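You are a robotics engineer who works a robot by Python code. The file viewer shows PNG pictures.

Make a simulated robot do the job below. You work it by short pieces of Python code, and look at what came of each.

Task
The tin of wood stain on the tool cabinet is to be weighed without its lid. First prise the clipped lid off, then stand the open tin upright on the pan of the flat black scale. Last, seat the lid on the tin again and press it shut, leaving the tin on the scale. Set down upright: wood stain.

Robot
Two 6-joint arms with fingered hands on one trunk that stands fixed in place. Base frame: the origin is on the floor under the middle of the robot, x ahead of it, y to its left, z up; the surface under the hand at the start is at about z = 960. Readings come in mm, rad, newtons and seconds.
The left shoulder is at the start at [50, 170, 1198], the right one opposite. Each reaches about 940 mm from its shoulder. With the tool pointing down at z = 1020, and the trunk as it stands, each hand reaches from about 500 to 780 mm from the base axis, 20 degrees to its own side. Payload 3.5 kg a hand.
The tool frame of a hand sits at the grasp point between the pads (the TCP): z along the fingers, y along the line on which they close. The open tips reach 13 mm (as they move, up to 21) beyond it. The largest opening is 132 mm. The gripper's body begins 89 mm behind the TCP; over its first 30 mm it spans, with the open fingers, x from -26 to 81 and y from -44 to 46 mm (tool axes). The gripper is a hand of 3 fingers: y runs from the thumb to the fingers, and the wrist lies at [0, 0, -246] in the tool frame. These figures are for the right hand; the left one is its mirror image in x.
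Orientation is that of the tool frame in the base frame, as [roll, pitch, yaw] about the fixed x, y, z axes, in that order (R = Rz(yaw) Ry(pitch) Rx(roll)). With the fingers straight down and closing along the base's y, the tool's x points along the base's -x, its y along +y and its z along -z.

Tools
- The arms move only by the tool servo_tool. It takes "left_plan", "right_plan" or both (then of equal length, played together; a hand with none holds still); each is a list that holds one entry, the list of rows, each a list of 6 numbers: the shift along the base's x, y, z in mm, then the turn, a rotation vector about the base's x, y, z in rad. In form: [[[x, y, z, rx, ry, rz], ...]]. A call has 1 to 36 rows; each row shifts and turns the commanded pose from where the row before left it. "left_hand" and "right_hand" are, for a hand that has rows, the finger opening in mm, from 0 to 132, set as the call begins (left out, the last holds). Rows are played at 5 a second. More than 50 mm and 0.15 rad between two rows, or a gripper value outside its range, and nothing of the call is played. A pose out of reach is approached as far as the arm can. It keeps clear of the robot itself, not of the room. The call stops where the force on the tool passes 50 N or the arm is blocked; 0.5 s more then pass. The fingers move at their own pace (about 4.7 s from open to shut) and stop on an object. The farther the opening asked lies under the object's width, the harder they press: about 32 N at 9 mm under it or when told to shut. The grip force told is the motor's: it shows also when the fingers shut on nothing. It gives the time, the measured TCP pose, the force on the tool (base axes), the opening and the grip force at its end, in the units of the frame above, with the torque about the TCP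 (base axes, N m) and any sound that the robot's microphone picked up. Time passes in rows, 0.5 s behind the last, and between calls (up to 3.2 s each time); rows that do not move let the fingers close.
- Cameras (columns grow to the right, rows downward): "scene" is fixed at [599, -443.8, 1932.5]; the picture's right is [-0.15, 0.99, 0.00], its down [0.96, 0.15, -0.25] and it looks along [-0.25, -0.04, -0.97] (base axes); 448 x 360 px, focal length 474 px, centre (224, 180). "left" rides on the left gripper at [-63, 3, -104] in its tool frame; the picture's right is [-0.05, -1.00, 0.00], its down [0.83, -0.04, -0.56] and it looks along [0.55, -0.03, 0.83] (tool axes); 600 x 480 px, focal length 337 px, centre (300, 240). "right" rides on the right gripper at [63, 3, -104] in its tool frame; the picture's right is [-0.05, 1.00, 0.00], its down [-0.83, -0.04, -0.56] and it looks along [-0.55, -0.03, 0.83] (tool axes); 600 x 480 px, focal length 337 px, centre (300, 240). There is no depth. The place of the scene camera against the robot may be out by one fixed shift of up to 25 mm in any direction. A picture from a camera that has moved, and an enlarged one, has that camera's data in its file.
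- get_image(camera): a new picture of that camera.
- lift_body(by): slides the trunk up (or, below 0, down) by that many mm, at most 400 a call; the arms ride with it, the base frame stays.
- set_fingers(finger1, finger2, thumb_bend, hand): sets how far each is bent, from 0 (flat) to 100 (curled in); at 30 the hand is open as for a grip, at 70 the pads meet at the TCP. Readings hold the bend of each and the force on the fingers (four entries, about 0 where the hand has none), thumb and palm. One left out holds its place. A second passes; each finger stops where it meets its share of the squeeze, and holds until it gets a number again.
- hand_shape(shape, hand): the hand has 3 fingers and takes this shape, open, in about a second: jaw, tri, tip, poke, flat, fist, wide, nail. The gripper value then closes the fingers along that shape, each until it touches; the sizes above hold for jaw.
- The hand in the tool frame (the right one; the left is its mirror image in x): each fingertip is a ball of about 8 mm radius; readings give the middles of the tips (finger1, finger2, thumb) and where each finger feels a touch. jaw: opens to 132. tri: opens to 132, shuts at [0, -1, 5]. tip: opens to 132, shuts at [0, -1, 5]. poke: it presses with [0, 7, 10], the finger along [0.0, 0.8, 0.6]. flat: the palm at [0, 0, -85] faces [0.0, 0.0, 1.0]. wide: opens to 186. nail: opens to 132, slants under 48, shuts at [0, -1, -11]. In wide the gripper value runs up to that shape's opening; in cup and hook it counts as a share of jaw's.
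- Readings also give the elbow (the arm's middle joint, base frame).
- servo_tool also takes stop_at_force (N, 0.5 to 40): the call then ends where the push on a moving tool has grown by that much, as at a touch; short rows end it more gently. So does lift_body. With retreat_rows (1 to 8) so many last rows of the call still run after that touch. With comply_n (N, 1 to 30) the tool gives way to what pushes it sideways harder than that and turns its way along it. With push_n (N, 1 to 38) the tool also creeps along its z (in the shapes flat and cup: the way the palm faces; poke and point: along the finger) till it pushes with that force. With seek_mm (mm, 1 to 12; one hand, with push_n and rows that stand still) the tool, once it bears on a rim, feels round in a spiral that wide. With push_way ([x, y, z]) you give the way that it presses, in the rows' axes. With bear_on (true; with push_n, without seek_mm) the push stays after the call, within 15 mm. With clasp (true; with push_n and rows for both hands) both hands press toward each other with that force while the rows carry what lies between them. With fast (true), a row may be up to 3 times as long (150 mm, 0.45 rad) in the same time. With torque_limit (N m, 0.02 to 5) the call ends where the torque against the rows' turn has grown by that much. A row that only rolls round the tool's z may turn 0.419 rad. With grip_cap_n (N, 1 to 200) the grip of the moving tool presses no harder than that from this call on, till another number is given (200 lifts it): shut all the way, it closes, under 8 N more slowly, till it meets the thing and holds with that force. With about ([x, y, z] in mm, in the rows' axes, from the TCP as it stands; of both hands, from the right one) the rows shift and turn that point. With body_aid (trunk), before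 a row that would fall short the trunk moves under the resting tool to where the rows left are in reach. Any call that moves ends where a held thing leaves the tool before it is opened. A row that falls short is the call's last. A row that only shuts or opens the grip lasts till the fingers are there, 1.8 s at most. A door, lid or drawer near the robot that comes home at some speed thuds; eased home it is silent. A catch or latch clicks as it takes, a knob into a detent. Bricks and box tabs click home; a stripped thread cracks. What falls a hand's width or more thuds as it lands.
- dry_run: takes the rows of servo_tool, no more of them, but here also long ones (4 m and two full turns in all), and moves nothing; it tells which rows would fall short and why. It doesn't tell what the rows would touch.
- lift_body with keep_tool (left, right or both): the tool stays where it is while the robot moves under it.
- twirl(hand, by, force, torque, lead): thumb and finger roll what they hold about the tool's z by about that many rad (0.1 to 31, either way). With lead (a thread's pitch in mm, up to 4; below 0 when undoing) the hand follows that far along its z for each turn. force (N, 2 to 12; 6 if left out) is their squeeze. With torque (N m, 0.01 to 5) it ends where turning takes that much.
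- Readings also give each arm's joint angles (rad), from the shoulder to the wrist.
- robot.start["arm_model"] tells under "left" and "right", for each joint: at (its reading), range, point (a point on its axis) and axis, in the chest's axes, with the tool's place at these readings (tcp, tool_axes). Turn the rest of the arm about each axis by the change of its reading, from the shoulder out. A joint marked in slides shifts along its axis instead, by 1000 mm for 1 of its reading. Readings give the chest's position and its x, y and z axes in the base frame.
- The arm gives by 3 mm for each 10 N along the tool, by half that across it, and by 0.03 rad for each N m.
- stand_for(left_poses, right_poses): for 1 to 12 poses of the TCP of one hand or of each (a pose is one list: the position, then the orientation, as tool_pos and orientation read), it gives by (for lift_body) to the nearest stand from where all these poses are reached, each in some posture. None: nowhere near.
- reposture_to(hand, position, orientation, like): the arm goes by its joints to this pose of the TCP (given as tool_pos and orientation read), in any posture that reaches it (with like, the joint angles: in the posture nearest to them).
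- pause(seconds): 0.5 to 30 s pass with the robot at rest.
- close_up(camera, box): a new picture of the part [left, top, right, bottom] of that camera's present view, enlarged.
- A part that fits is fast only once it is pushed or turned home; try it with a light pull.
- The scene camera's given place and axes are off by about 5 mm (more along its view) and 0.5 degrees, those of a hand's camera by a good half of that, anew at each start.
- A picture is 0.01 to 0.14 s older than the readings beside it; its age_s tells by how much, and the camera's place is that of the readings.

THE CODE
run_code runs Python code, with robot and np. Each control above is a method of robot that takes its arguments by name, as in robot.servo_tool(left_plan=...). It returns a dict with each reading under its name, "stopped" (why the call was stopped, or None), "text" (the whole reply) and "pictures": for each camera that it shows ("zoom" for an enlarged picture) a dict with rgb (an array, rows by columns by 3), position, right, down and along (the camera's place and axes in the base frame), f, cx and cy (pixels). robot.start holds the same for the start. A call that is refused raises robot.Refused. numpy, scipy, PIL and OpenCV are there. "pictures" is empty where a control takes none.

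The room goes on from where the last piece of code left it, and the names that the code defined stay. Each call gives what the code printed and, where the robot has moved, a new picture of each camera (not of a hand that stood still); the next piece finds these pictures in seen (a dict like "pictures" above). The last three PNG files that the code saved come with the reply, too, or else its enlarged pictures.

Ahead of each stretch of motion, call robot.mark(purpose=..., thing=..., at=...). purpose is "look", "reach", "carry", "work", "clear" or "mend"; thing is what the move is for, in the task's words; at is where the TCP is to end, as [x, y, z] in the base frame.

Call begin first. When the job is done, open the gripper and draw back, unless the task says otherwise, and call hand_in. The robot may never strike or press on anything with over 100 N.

Request:
begin()

```text
The code runs in /workdir/runs/start0.
t: 0.0
left_tool_pos: [552.7, -79.4, 1174.3]
left_orientation: [3.139, 0.0, 3.141]
left_contact_force: [-0.6, 0.4, -0.3]
left_torque: [0.01, 0.01, -0.01]
left_opening: 131.7
left_grasp_force: 0.0
left_shape: jaw
left_bend: [30.0, 30.0, 30.0]
left_finger forces: [0.0, 0.1, 0.0, 0.1, 0.0, 0.0]
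left_fingertips: [[-11.8, 73.8, 5.6], [12.2, 74.1, 4.6], [-0.4, -75.2, 4.1]]
left_joint angles: [-0.459, 1.95, 0.0, 0.183, 0.0, -1.95, 2.03]
left_elbow: [471.6, -37.0, 1385.2]
right_tool_pos: [221.3, -682.2, 1172.6]
right_orientation: [3.14, -0.001, 3.141]
right_contact_force: [-0.1, -0.2, -0.1]
right_torque: [0.0, -0.01, -0.01]
right_opening: 132.1
right_grasp_force: 0.1
right_shape: jaw
right_bend: [30.0, 30.0, 30.0]
right_finger forces: [0.0, 0.0, 0.0, 0.0, 0.1, 0.1]
right_fingertips: [[12.2, 74.0, 4.6], [-12.0, 74.7, 5.4], [0.2, -74.8, 4.0]]
right_joint angles: [1.25, 1.962, 0.0, 0.164, -0.002, -1.962, -2.82]
right_elbow: [192.9, -593.6, 1381.7]
trunk travel left (down, up): [-683.0, 27.0]
chest position: [-0.5, -1.6, 1198.7]
chest axes: [[1.0, 0.0004, 0.0002], [-0.0004, 1.0, 0.0009], [-0.0002, -0.0009, 1.0]]
at 0 s; pictures: scene, right, left
```

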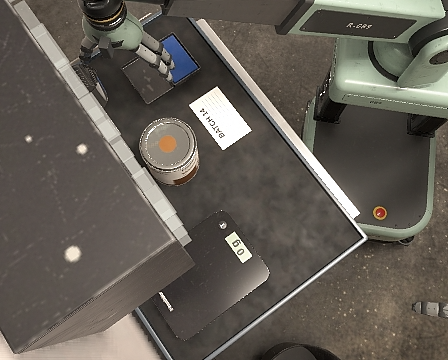

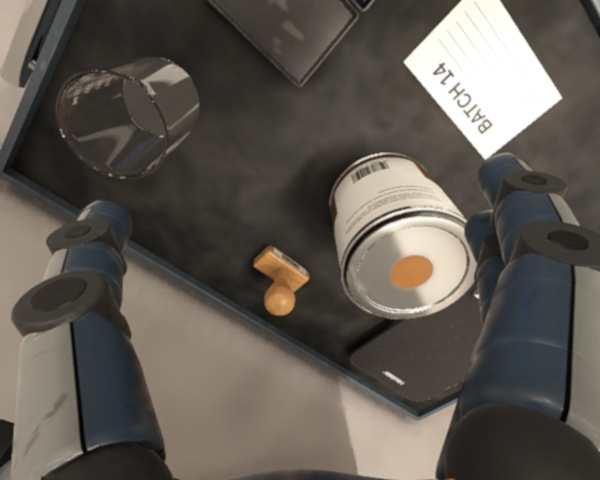

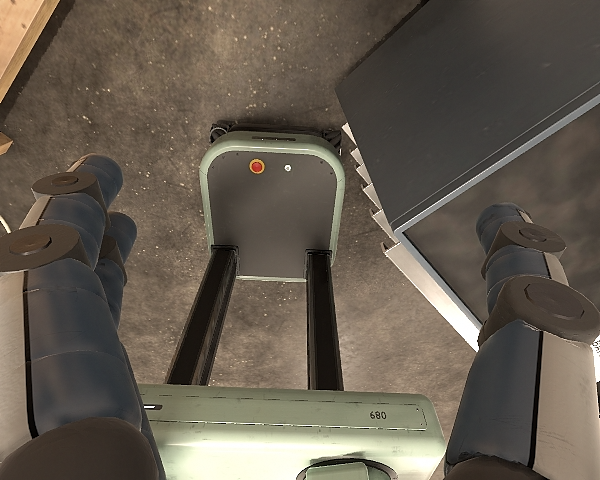

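```python
import json
from PIL import Image
S=robot.start
print(S.keys())
for k,v in S['pictures'].items():
    print(k,{a:(b if a!='rgb' else b.shape) for a,b in v.items()})
print(json.dumps(S['arm_model'],default=lambda o:np.asarray(o).tolist()))
a=robot.close_up(camera='scene',box=[120,100,220,200])
b=robot.close_up(camera='right',box=[310,140,500,330])
c=robot.close_up(camera='scene',box=[130,190,300,350])
```

```text
dict_keys(['stopped', 'text', 't', 'left_tool_pos', 'left_orientation', 'left_contact_force', 'left_torque', 'left_opening', 'left_grasp_force', 'left_shape', 'left_bend', 'left_finger forces', 'left_fingertips', 'left_joint angles', 'left_elbow', 'right_tool_pos', 'right_orientation', 'right_contact_force', 'right_torque', 'right_opening', 'right_grasp_force', 'right_shape', 'right_bend', 'right_finger forces', 'right_fingertips', 'right_joint angles', 'right_elbow', 'trunk travel left (down, up)', 'chest position', 'chest axes', 'pictures', 'arm_model'])
scene {'position': array([ 599. , -443.8, 1932.5]), 'right': array([-0.152 ,  0.9884,  0.    ]), 'down': array([ 0.9568,  0.1472, -0.2508]), 'along': array([-0.2479, -0.0381, -0.968 ]), 'f': 474.1, 'cx': 224.0, 'cy': 180.0, 'age_s': 0.09, 'rgb': (360, 448, 3)}
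right {'position': array([ 159.1, -680.2, 1277.7]), 'right': array([ 5.050e-02,  9.988e-01, -4.000e-04]), 'down': array([ 0.8319, -0.0418,  0.5533]), 'along': array([ 0.5527, -0.0283, -0.833 ]), 'f': 336.9, 'cx': 300.0, 'cy': 240.0, 'age_s': 0.041, 'rgb': (480, 600, 3)}
left {'position': array([ 614.5,  -76.6, 1278.1]), 'right': array([ 0.0536, -0.9986, -0.001 ]), 'down': array([-0.8304, -0.0452,  0.5553]), 'along': array([-0.5545, -0.0289, -0.8317]), 'f': 336.9, 'cx': 300.0, 'cy': 240.0, 'age_s': 0.027, 'rgb': (480, 600, 3)}
{"left": {"at": [-0.45885, 1.94971, 0.00017, 0.18326, 0.0, -1.94971, 2.03017], "range": [[-1.8675, 1.8675], [0.66323, 2.40855], [0.0, 0.0], [0.0, 0.27925], [-2.86234, 2.86234], [-2.00713, 2.00713], [-3.00197, 3.00197]], "point": [[50.2, 170.9, -129.5], [50.2, 171.0, 0.5], [300.1, 47.7, 111.6], [469.5, -35.9, 186.8], [469.5, -35.9, 186.8], [552.8, -77.0, 223.8], [552.8, -77.1, 158.8]], "axis": [[0.0002, 0.0009, 1.0], [-0.443, -0.8965, 0.0009], [0.0, 0.0, 0.0], [0.833, -0.4112, 0.3701], [-0.833, 0.4112, -0.3701], [-0.443, -0.8965, 0.0008], [0.0002, 0.0009, 1.0]], "slides": [false, false, false, true, false, false, false], "tcp": [552.7, -77.2, -22.5], "tool_axes": [[-1.0, -0.0004, 0.0002], [-0.0004, 1.0, -0.0009], [-0.0002, -0.0009, -1.0]]}, "right": {"at": [1.24913, 1.96158, 0.0, 0.16336, -0.00192, -1.9614, -2.82045], "range": [[-1.8675, 1.8675], [0.66323, 2.40855], [0.0, 0.0], [0.0, 0.27925], [-2.86234, 2.86234], [-2.00713, 2.00713], [-3.00197, 3.00197]], "point": [[50.2, -169.1, -129.2], [50.2, -169.0, 0.8], [138.0, -432.0, 115.3], [191.6, -592.8, 185.3], [191.6, -592.8, 185.3], [220.8, -680.5, 223.5], [220.7, -680.6, 158.5]], "axis": [[-0.0002, -0.0009, -1.0], [-0.9487, -0.3161, 0.0005], [0.0, 0.0, 0.0], [0.2924, -0.8769, 0.3816], [0.2924, -0.8769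, 0.3816], [-0.949, -0.3154, 0.0023], [-0.0019, -0.0016, -1.0]], "slides": [false, false, false, true, false, false, false], "tcp": [220.3, -680.9, -22.9], "tool_axes": [[-1.0, 0.0002, 0.0019], [0.0002, 1.0, -0.0016], [-0.0019, -0.0016, -1.0]]}}
at 0 s; pictures: 002_zoom.png, 003_zoom.png, 004_zoom.png
```

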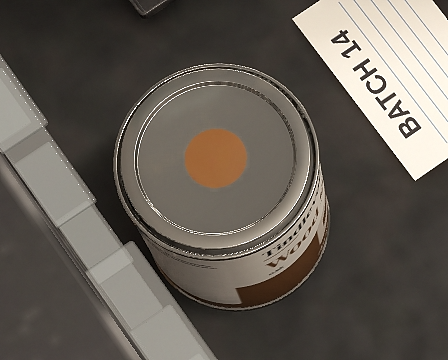

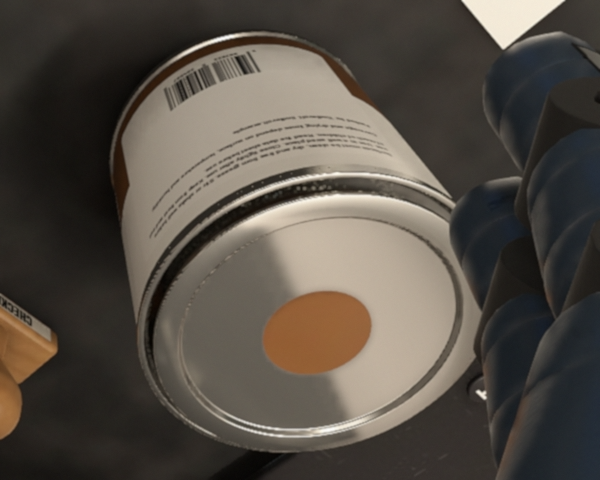

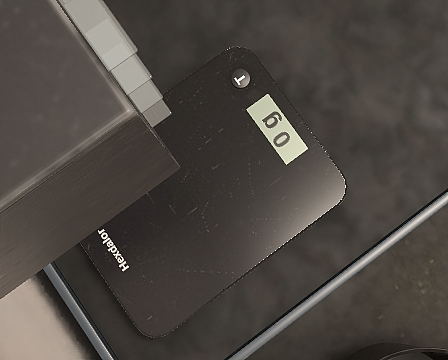

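```python
def ray(p,u,v):
    d=np.array(p['along'])+np.array(p['right'])*(u-p['cx'])/p['f']+np.array(p['down'])*(v-p['cy'])/p['f']
    return np.array(p['position']),d/np.linalg.norm(d)
def onz(p,u,v,z):
    o,d=ray(p,u,v); return o+d*(z-o[2])/d[2]
def tri(*rs):
    A=np.zeros((3,3));b=np.zeros(3)
    for o,d in rs:
        M=np.eye(3)-np.outer(d,d);A+=M;b+=M@o
    x=np.linalg.solve(A,b)
    return x,[np.linalg.norm(np.cross(x-o,d)) for o,d in rs]
def proj(p,X):
    X=np.atleast_2d(X)-np.array(p['position'])
    z=X@np.array(p['along'])
    return np.stack([p['cx']+p['f']*(X@np.array(p['right']))/z,p['cy']+p['f']*(X@np.array(p['down']))/z],1)
za=a['pictures']['zoom'];zb=b['pictures']['zoom'];zc=c['pictures']['zoom']
print({k:v for k,v in za.items() if k!='rgb'})
print(tri(ray(za,216,158),ray(zb,317,333)))
P0=S['pictures']
print('paper',tri(ray(P0['scene'],222.5,150),ray(P0['right'],486,160)))
print('paper',tri(ray(P0['scene'],189,103.5),ray(P0['right'],403,62)))
print('paper',tri(ray(P0['scene'],252,130),ray(P0['right'],562,98)))
print('corner',tri(ray(P0['scene'],367,238),ray(P0['left'],395,231)))
Image.fromarray(P0['scene']['rgb']).resize((1344,1080),Image.LANCZOS).save('s0.png')
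Image.fromarray(P0['right']['rgb']).resize((1200,960),Image.LANCZOS).save('r0.png')
d=robot.close_up(camera='right',box=[330,190,430,270])
Image.fromarray(d['pictures']['zoom']['rgb']).resize((1200,960),Image.LANCZOS).save('r1.png')
```

```text
{'position': array([ 599. , -443.8, 1932.5]), 'right': array([-0.152 ,  0.9884,  0.    ]), 'down': array([ 0.9568,  0.1472, -0.2508]), 'along': array([-0.2479, -0.0381, -0.968 ]), 'f': 1706.7, 'cx': 418.4, 'cy': 288.0, 'age_s': 0.09}
(array([ 326.70826909, -598.29436443, 1073.4788507 ]), [np.float64(4.143265356506521), np.float64(4.143265356506506)])
paper (array([ 285.27296738, -498.49513424,  954.60797188]), [np.float64(3.7335586449466036), np.float64(3.733558644946491)])
paper (array([ 192.07740806, -590.14674853,  957.78546248]), [np.float64(6.101110497503138), np.float64(6.10111049750322)])
paper (array([ 229.9272784 , -441.73597642,  951.02126336]), [np.float64(4.634846605985146), np.float64(4.6348466059851985)])
corner (array([ 433.81423721, -182.01379867,  986.40820235]), [np.float64(2.6088412732257016), np.float64(2.6088412732257833)])
at 0 s; pictures: s0.png, r0.png, r1.png
```

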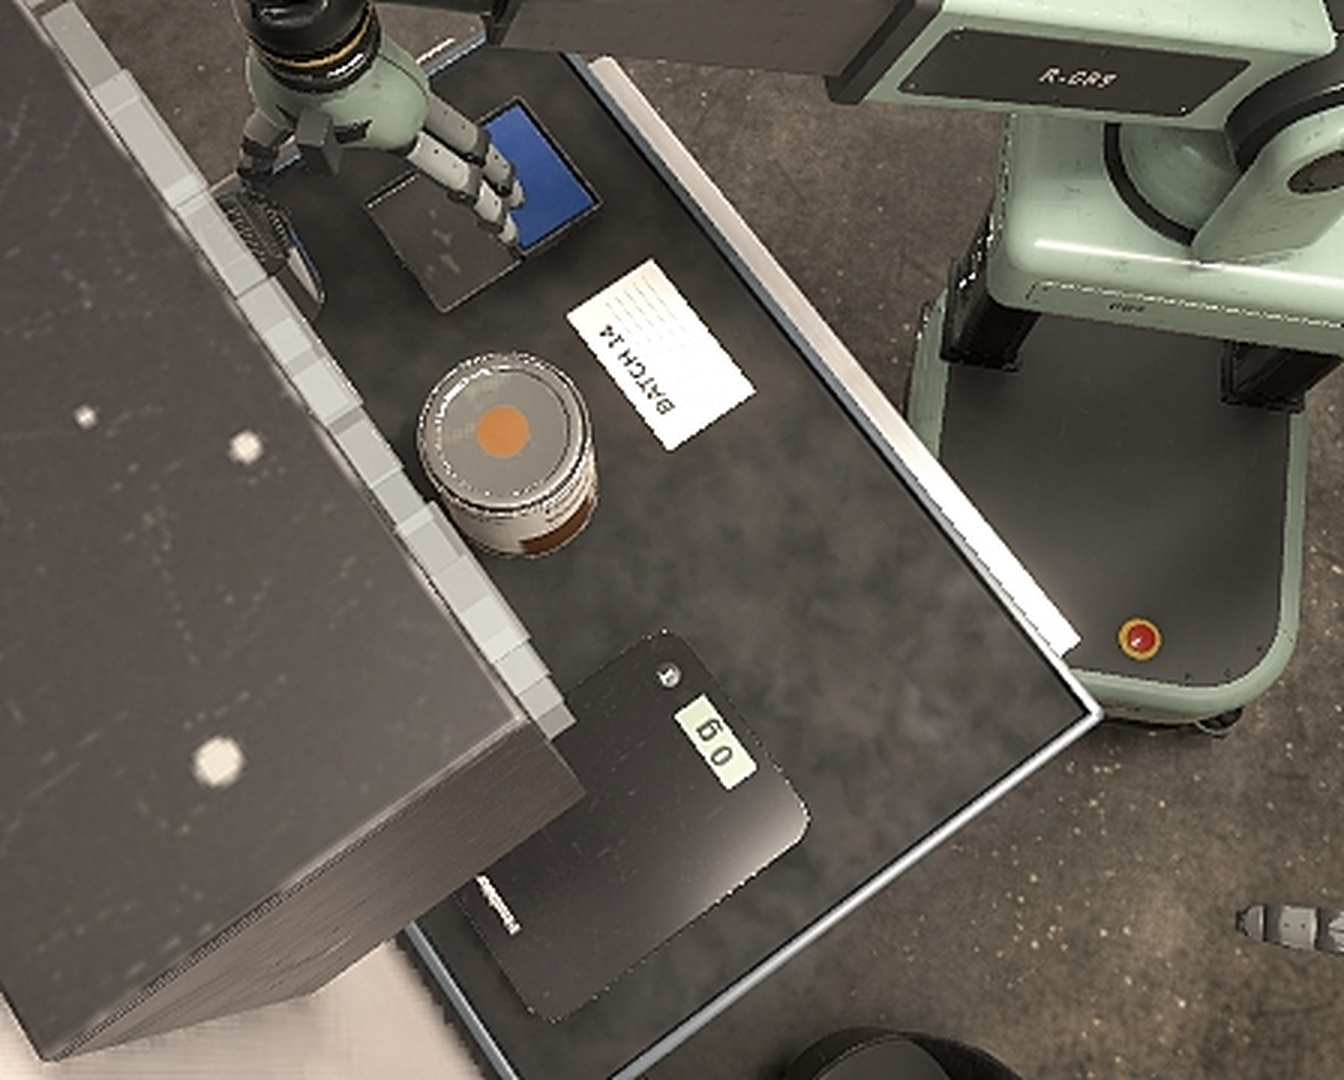

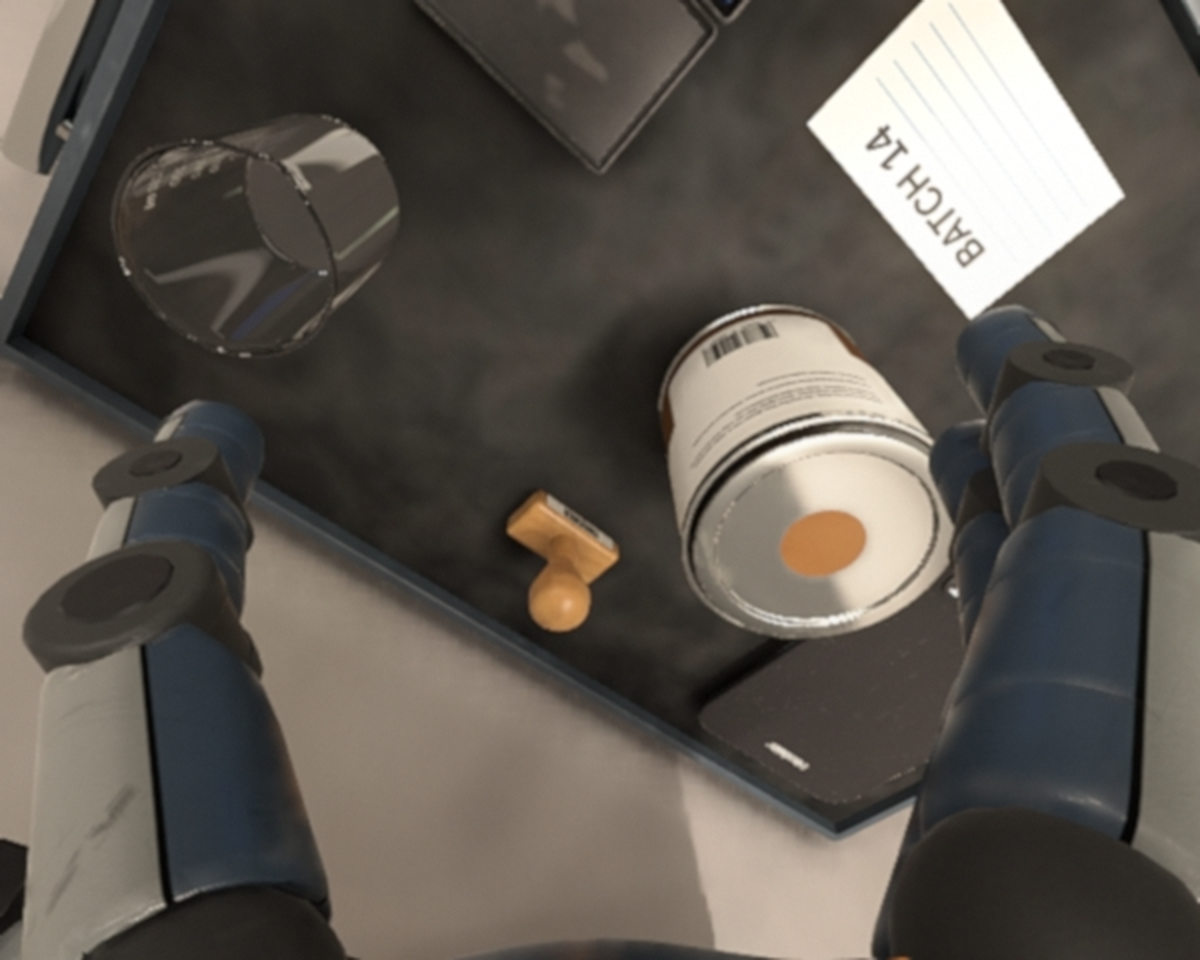

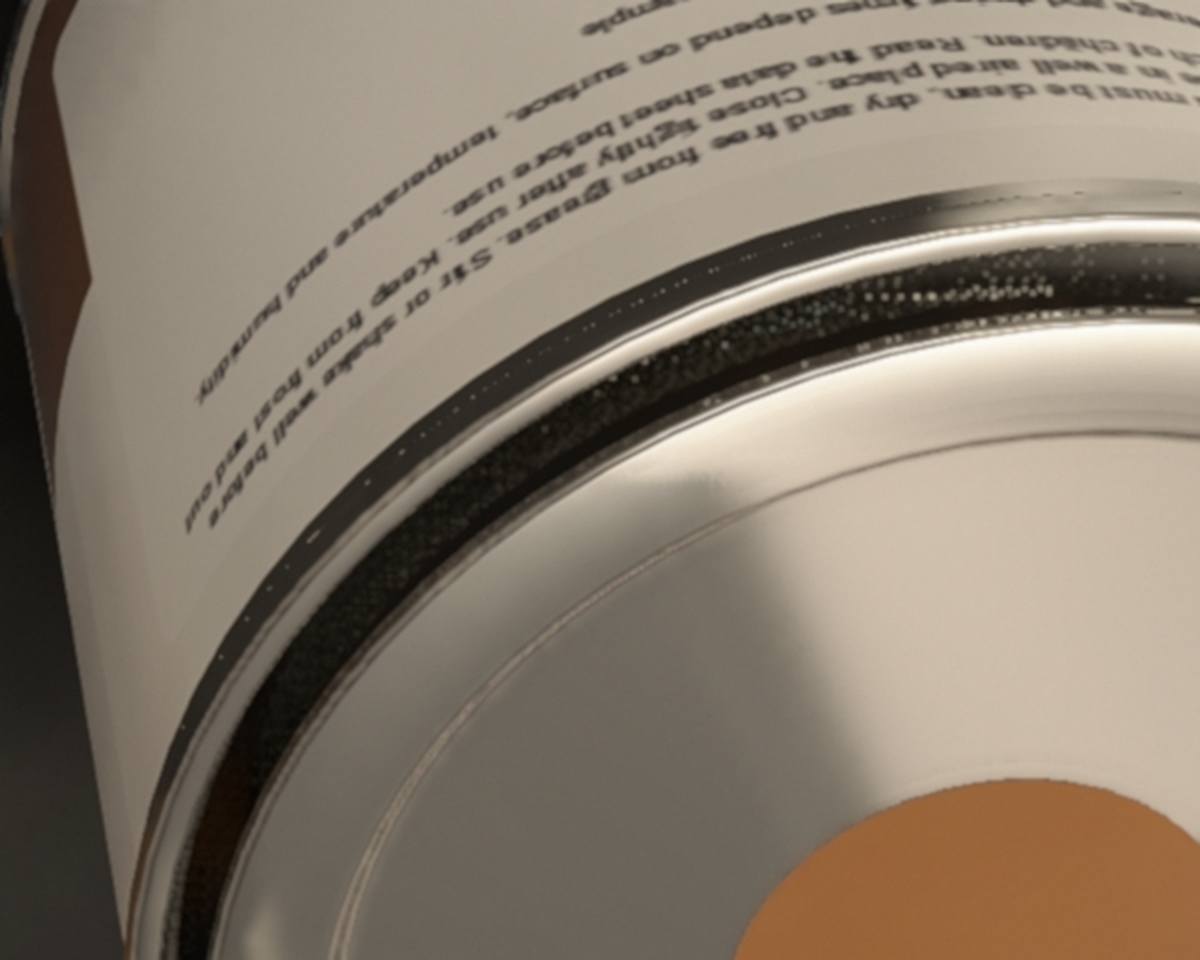

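```python
def cu(cam,box,name=None,scale=2):
    r=robot.close_up(camera=cam,box=box); z=r['pictures']['zoom']
    if name:
        im=Image.fromarray(z['rgb']); im.resize((im.width*scale,im.height*scale),Image.LANCZOS).save(name)
    return z
z1=cu('scene',[125,114,215,186],'a.png',3)
z2=cu('right',[330,250,430,330],'b.png')
z3=cu('scene',[70,20,190,116],'c.png',3)
```

```text
at 0 s; pictures: a.png, b.png, c.png
```

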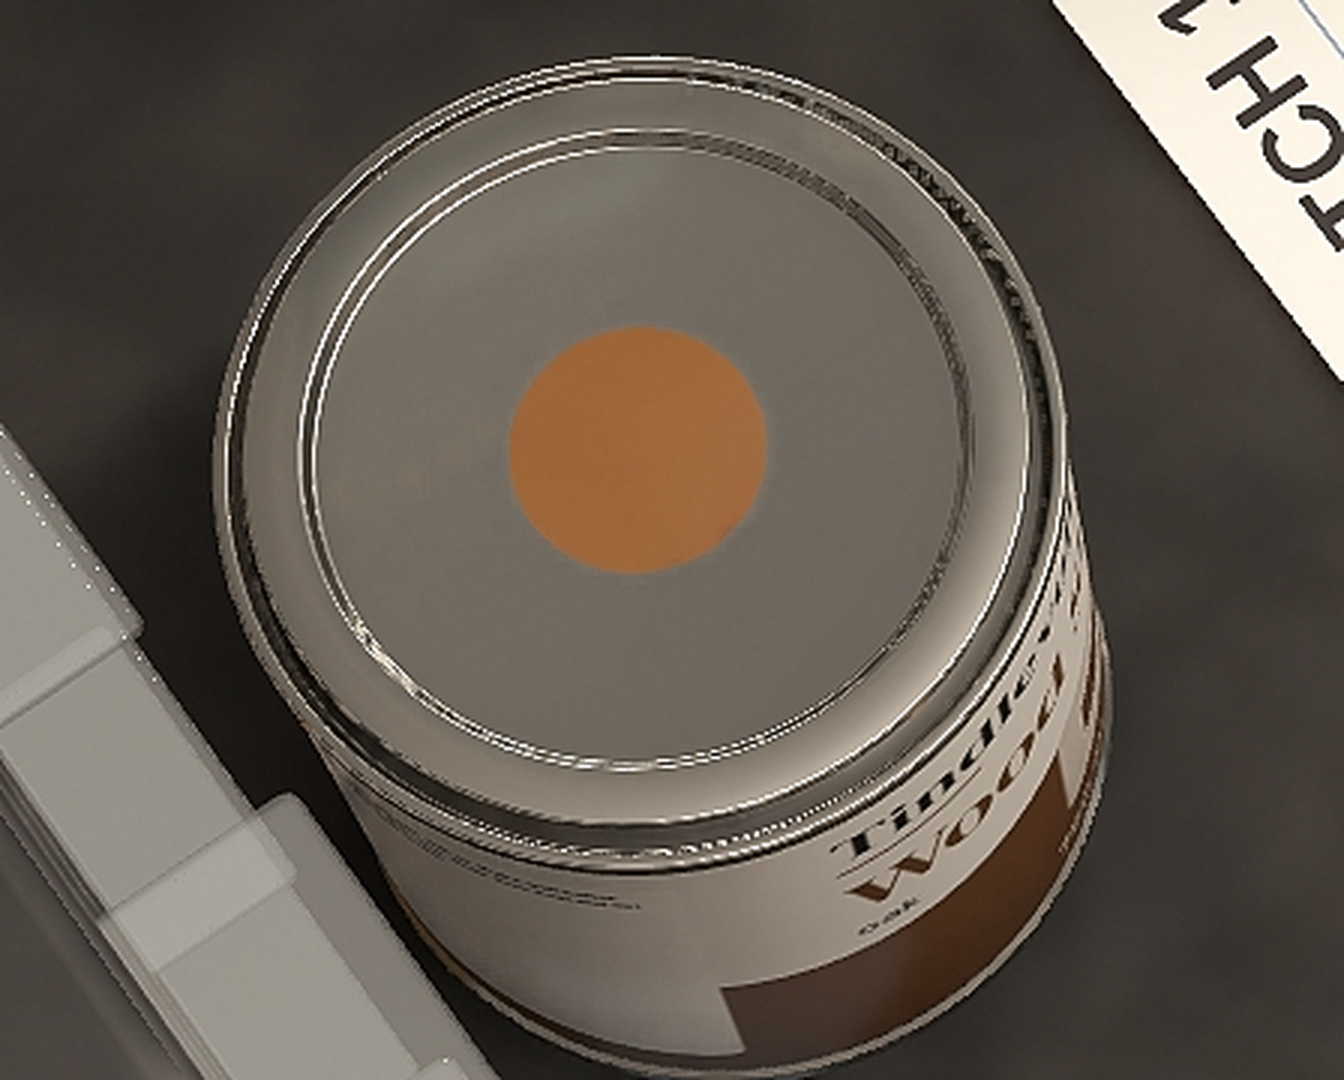

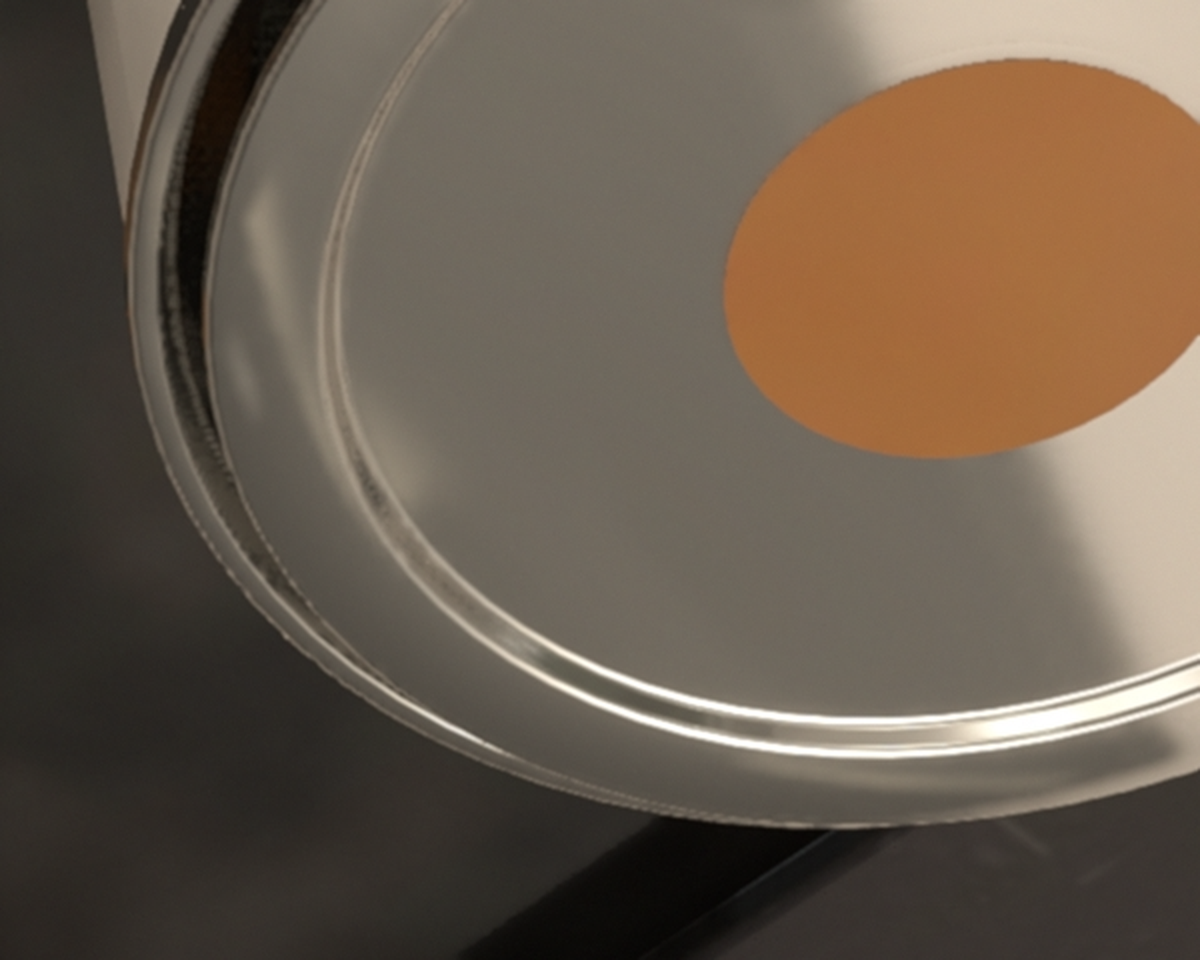

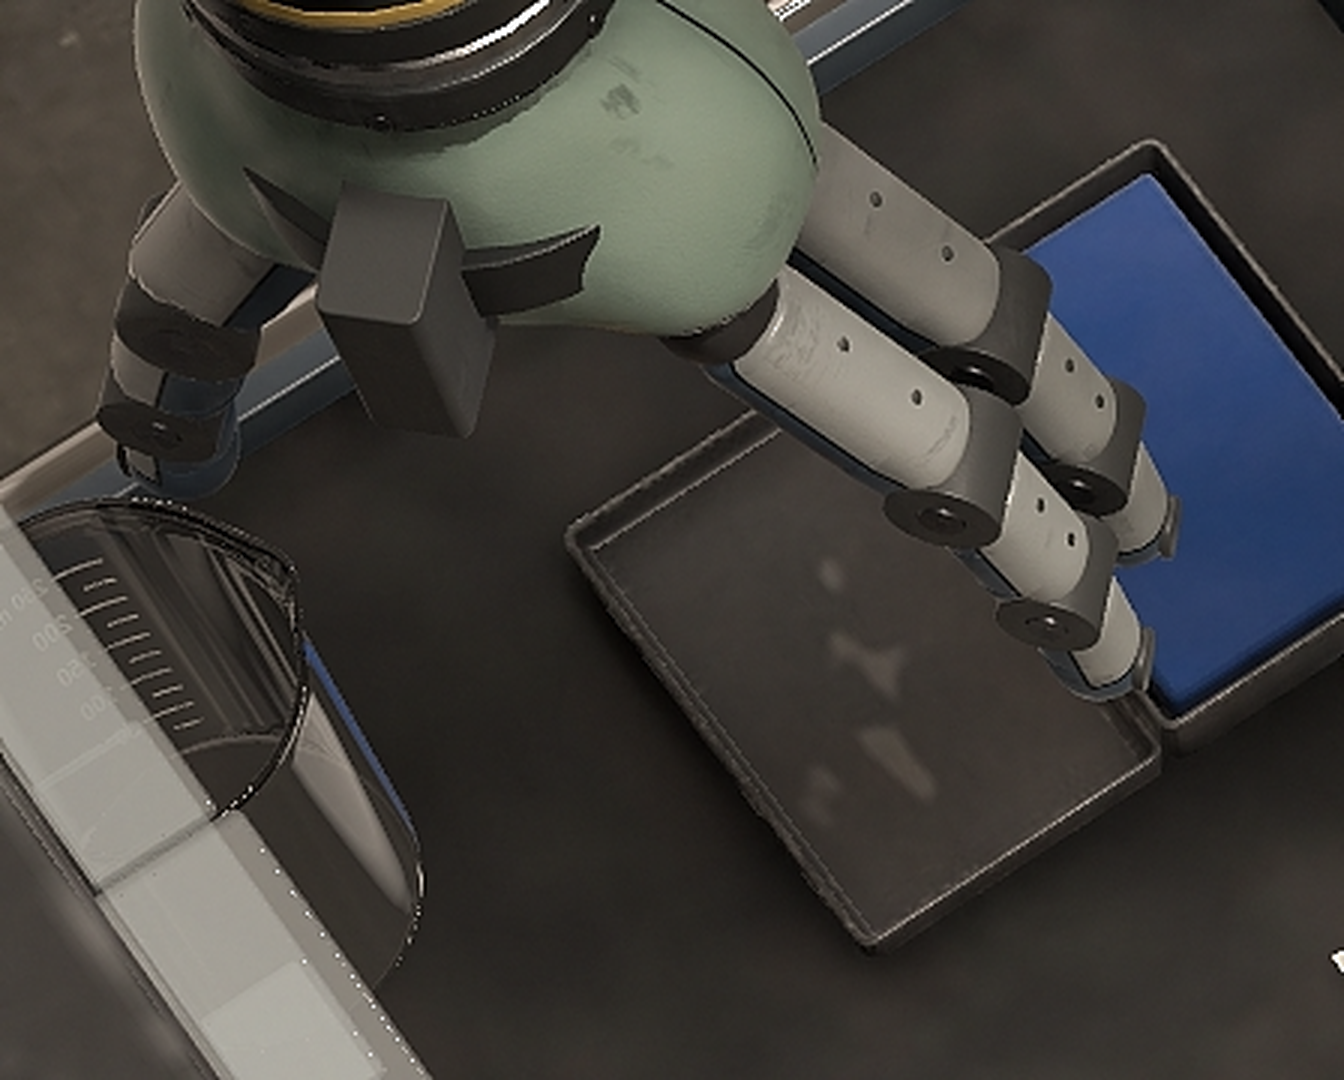

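```python
import cv2
from scipy.spatial.transform import Rotation as Rot
from scipy.optimize import least_squares
def RM(rpy): return Rot.from_euler('xyz',rpy).as_matrix()
def tips(r,h): return np.array(r[h+'_tool_pos'])+np.array(r[h+'_fingertips'])@RM(r[h+'_orientation']).T
def over(p,curves,name,s=2,balls=[]):
    im=cv2.resize(np.ascontiguousarray(p['rgb']),None,fx=s,fy=s,interpolation=cv2.INTER_CUBIC)
    cols=[(255,0,0),(0,255,0),(0,160,255),(255,255,0),(255,0,255),(0,255,255)]
    for i,c in enumerate(curves):
        for u,v in proj(p,c)*s:
            if abs(u)<1e4 and abs(v)<1e4: cv2.circle(im,(int(u),int(v)),1,cols[i%6],-1)
    for X,r in balls:
        u,v=proj(p,X)[0]*s; dd=(X-p['position'])@p['along']
        cv2.circle(im,(int(u),int(v)),int(r*p['f']/dd*s),(255,0,0),1)
    Image.fromarray(im).save(name)
def circ(x,y,z,r,n=90):
    t=np.linspace(0,2*np.pi,n,endpoint=False); return np.stack([x+r*np.cos(t),y+r*np.sin(t),z+0*t],1)
over(z3,[],'a.png',3,[(t,8) for t in tips(S,'right')])
z4=cu('scene',[373,280,448,340])
over(z4,[],'b.png',2,[(t,8) for t in tips(S,'left')])
over(P0['right'],[],'c.png',2,[(t,8) for t in tips(S,'right')])
```

```text
at 0 s; pictures: a.png, b.png, c.png
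```

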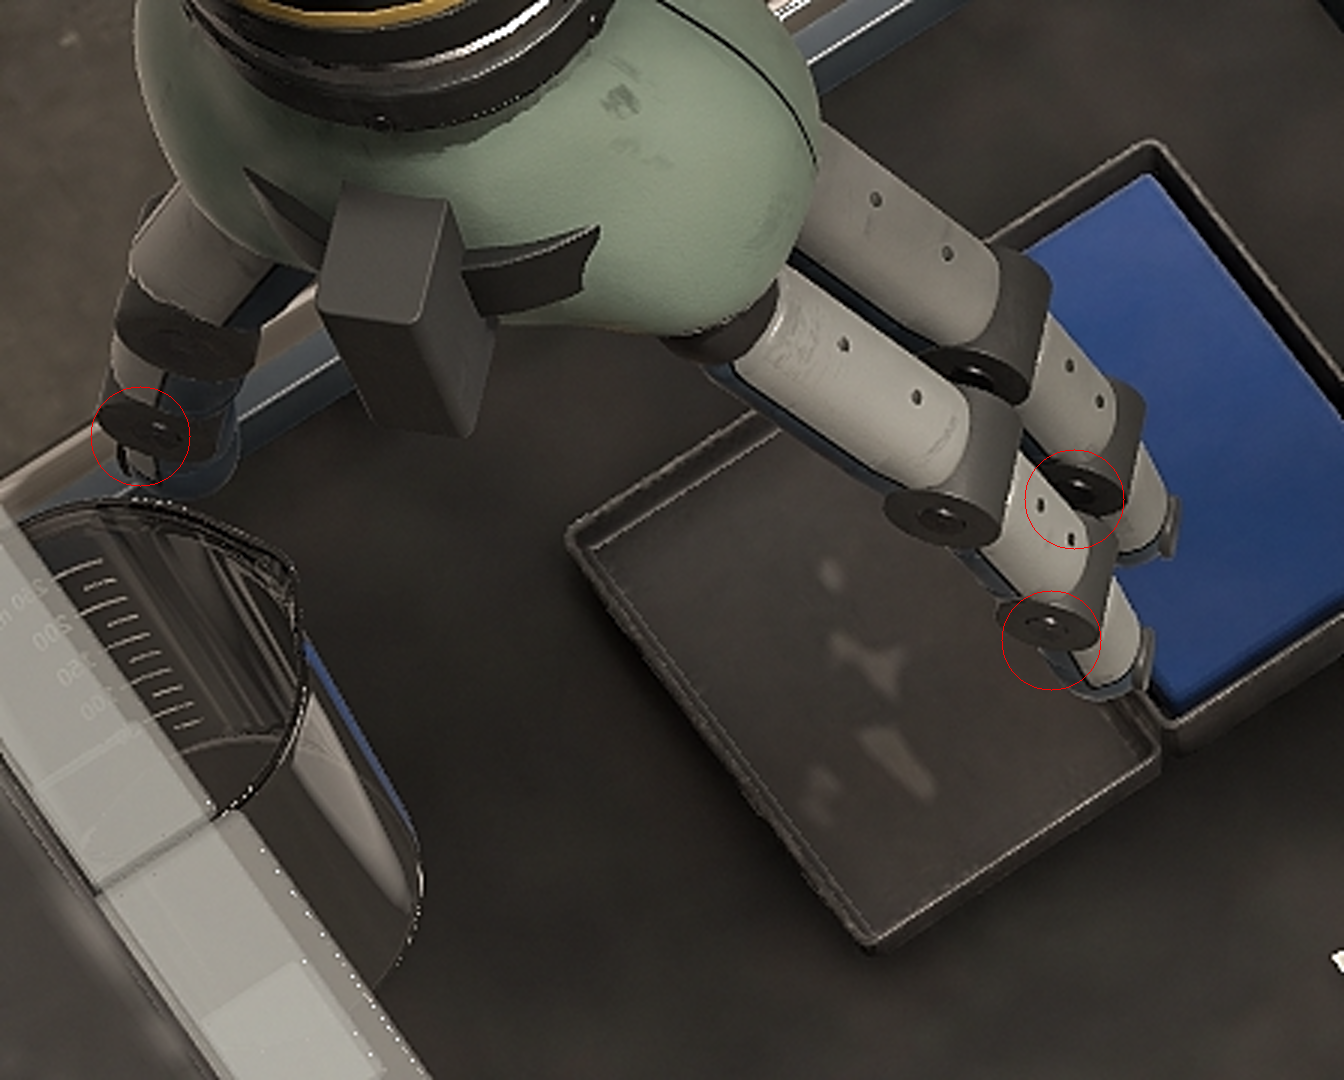

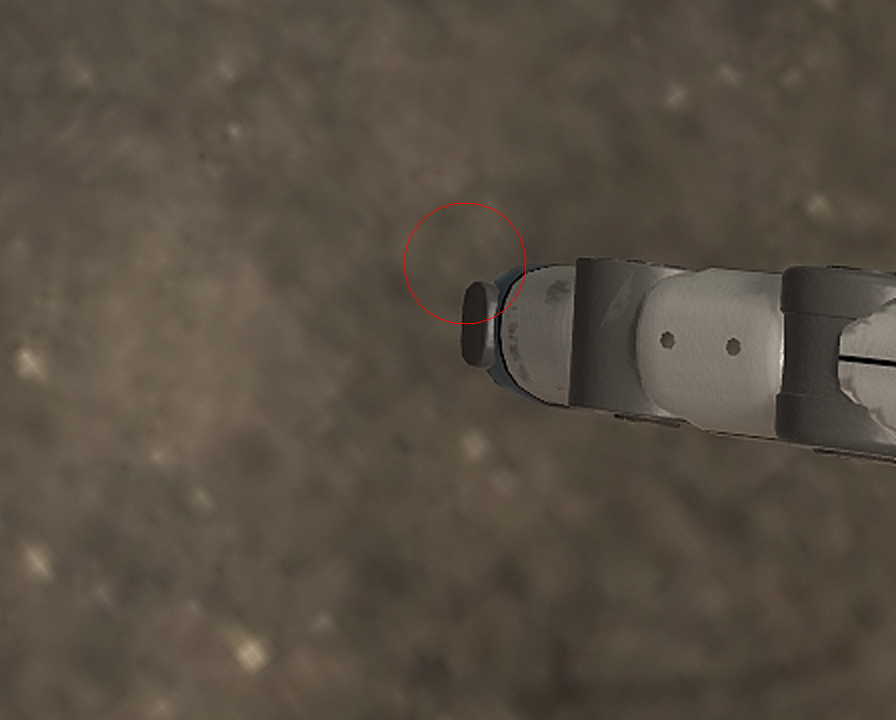

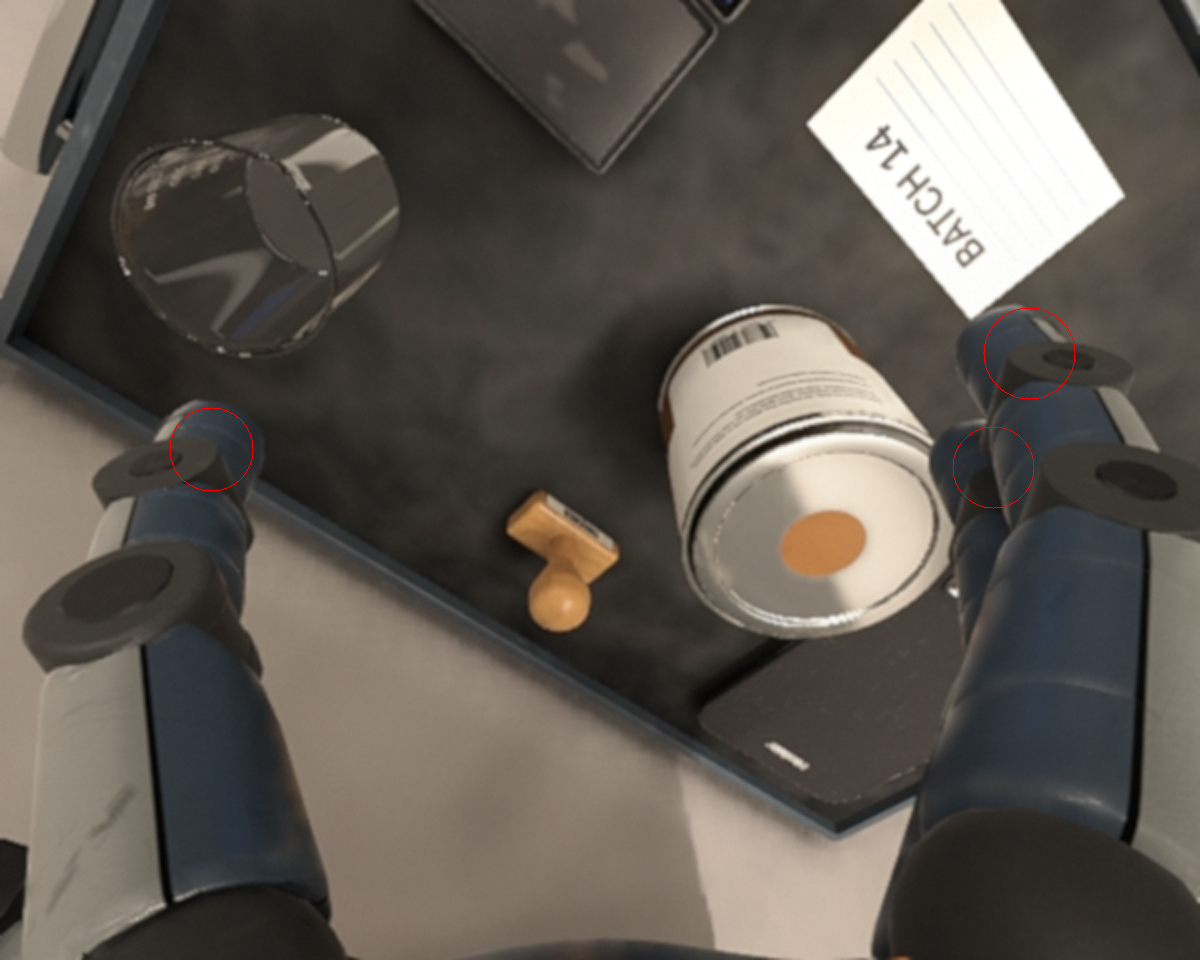

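```python
z5=cu('scene',[180,80,270,152],'a.png',2)
z6=cu('right',[390,0,590,160],'b.png',2)
z7=cu('right',[330,290,490,418],'c.png',2)
```

```text
at 0 s; pictures: a.png, b.png, c.png
```

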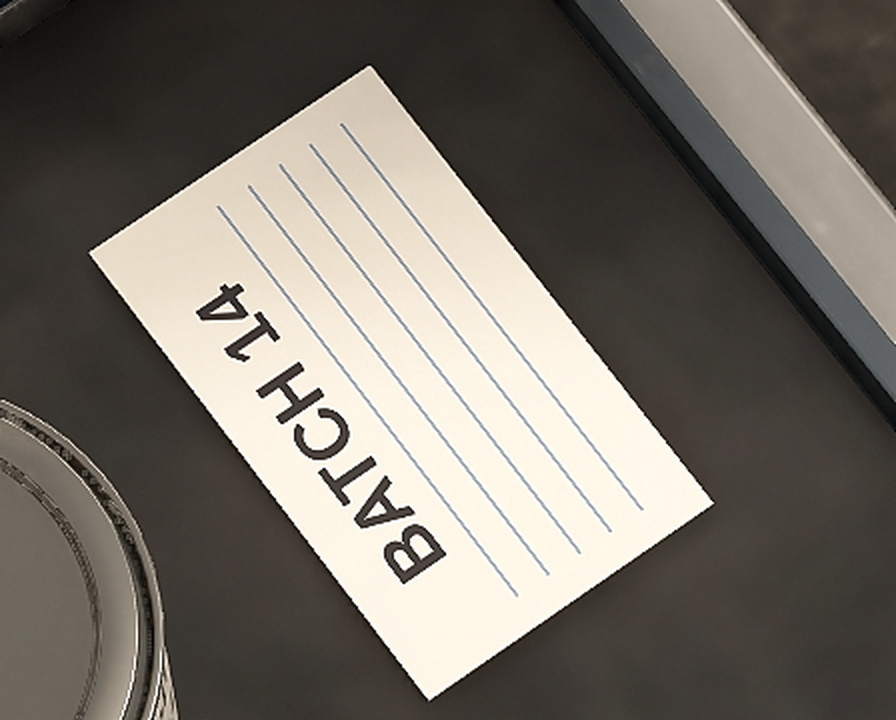

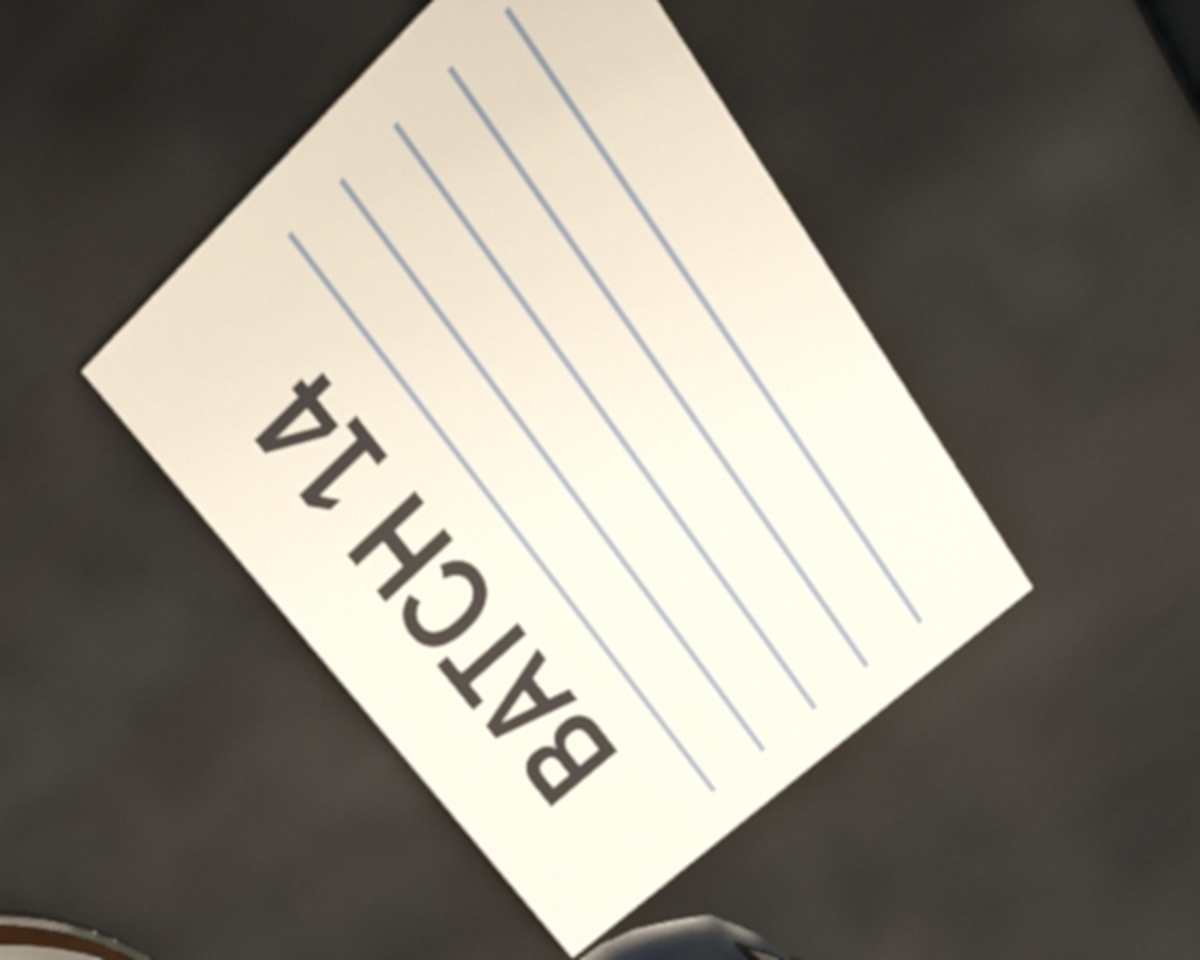

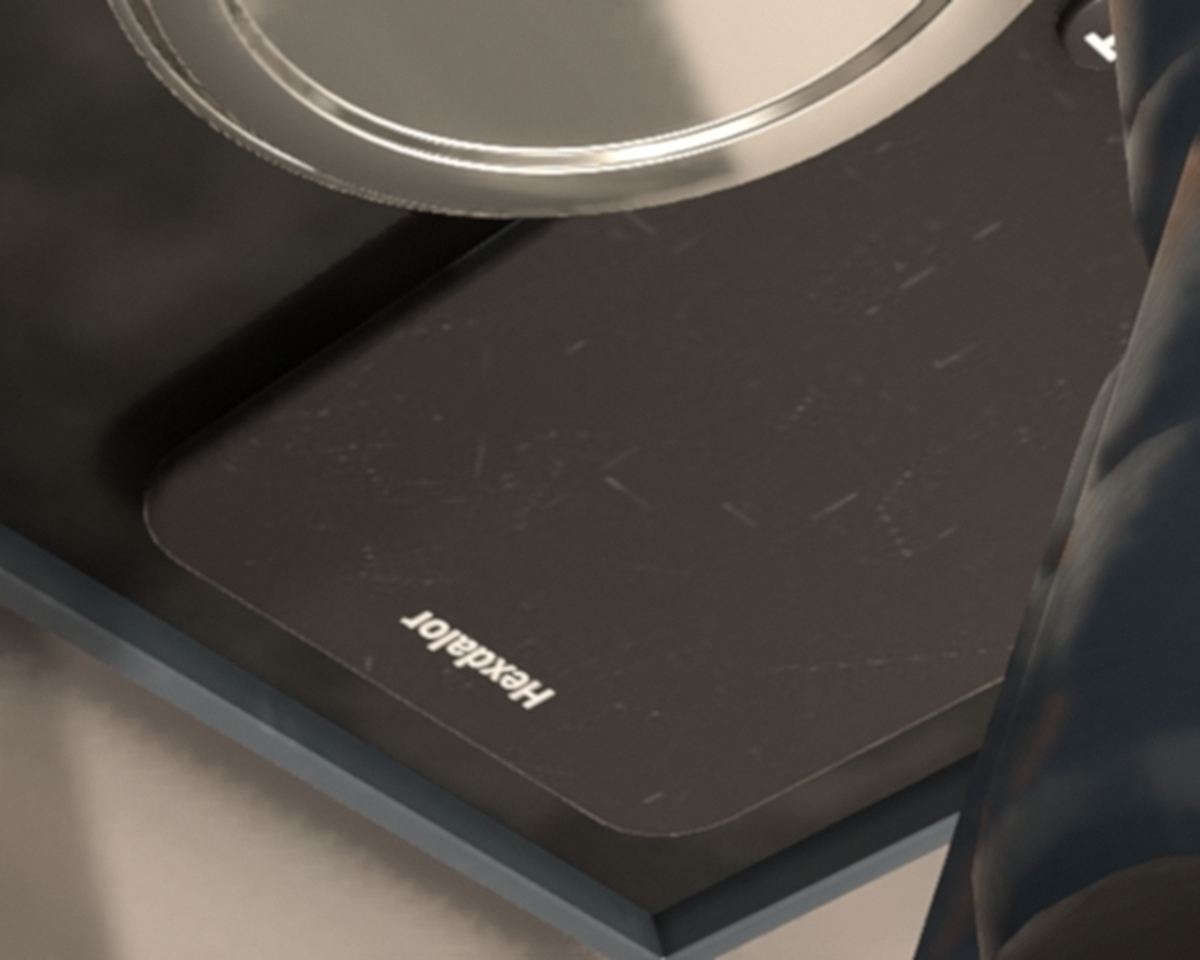

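```python
z8=cu('scene',[120,260,245,360],'a.png',2)
z9=cu('scene',[310,190,400,262],'b.png',2)
z10=cu('left',[350,190,450,270],'c.png',1)
```

```text
at 0 s; pictures: a.png, b.png, c.png
```

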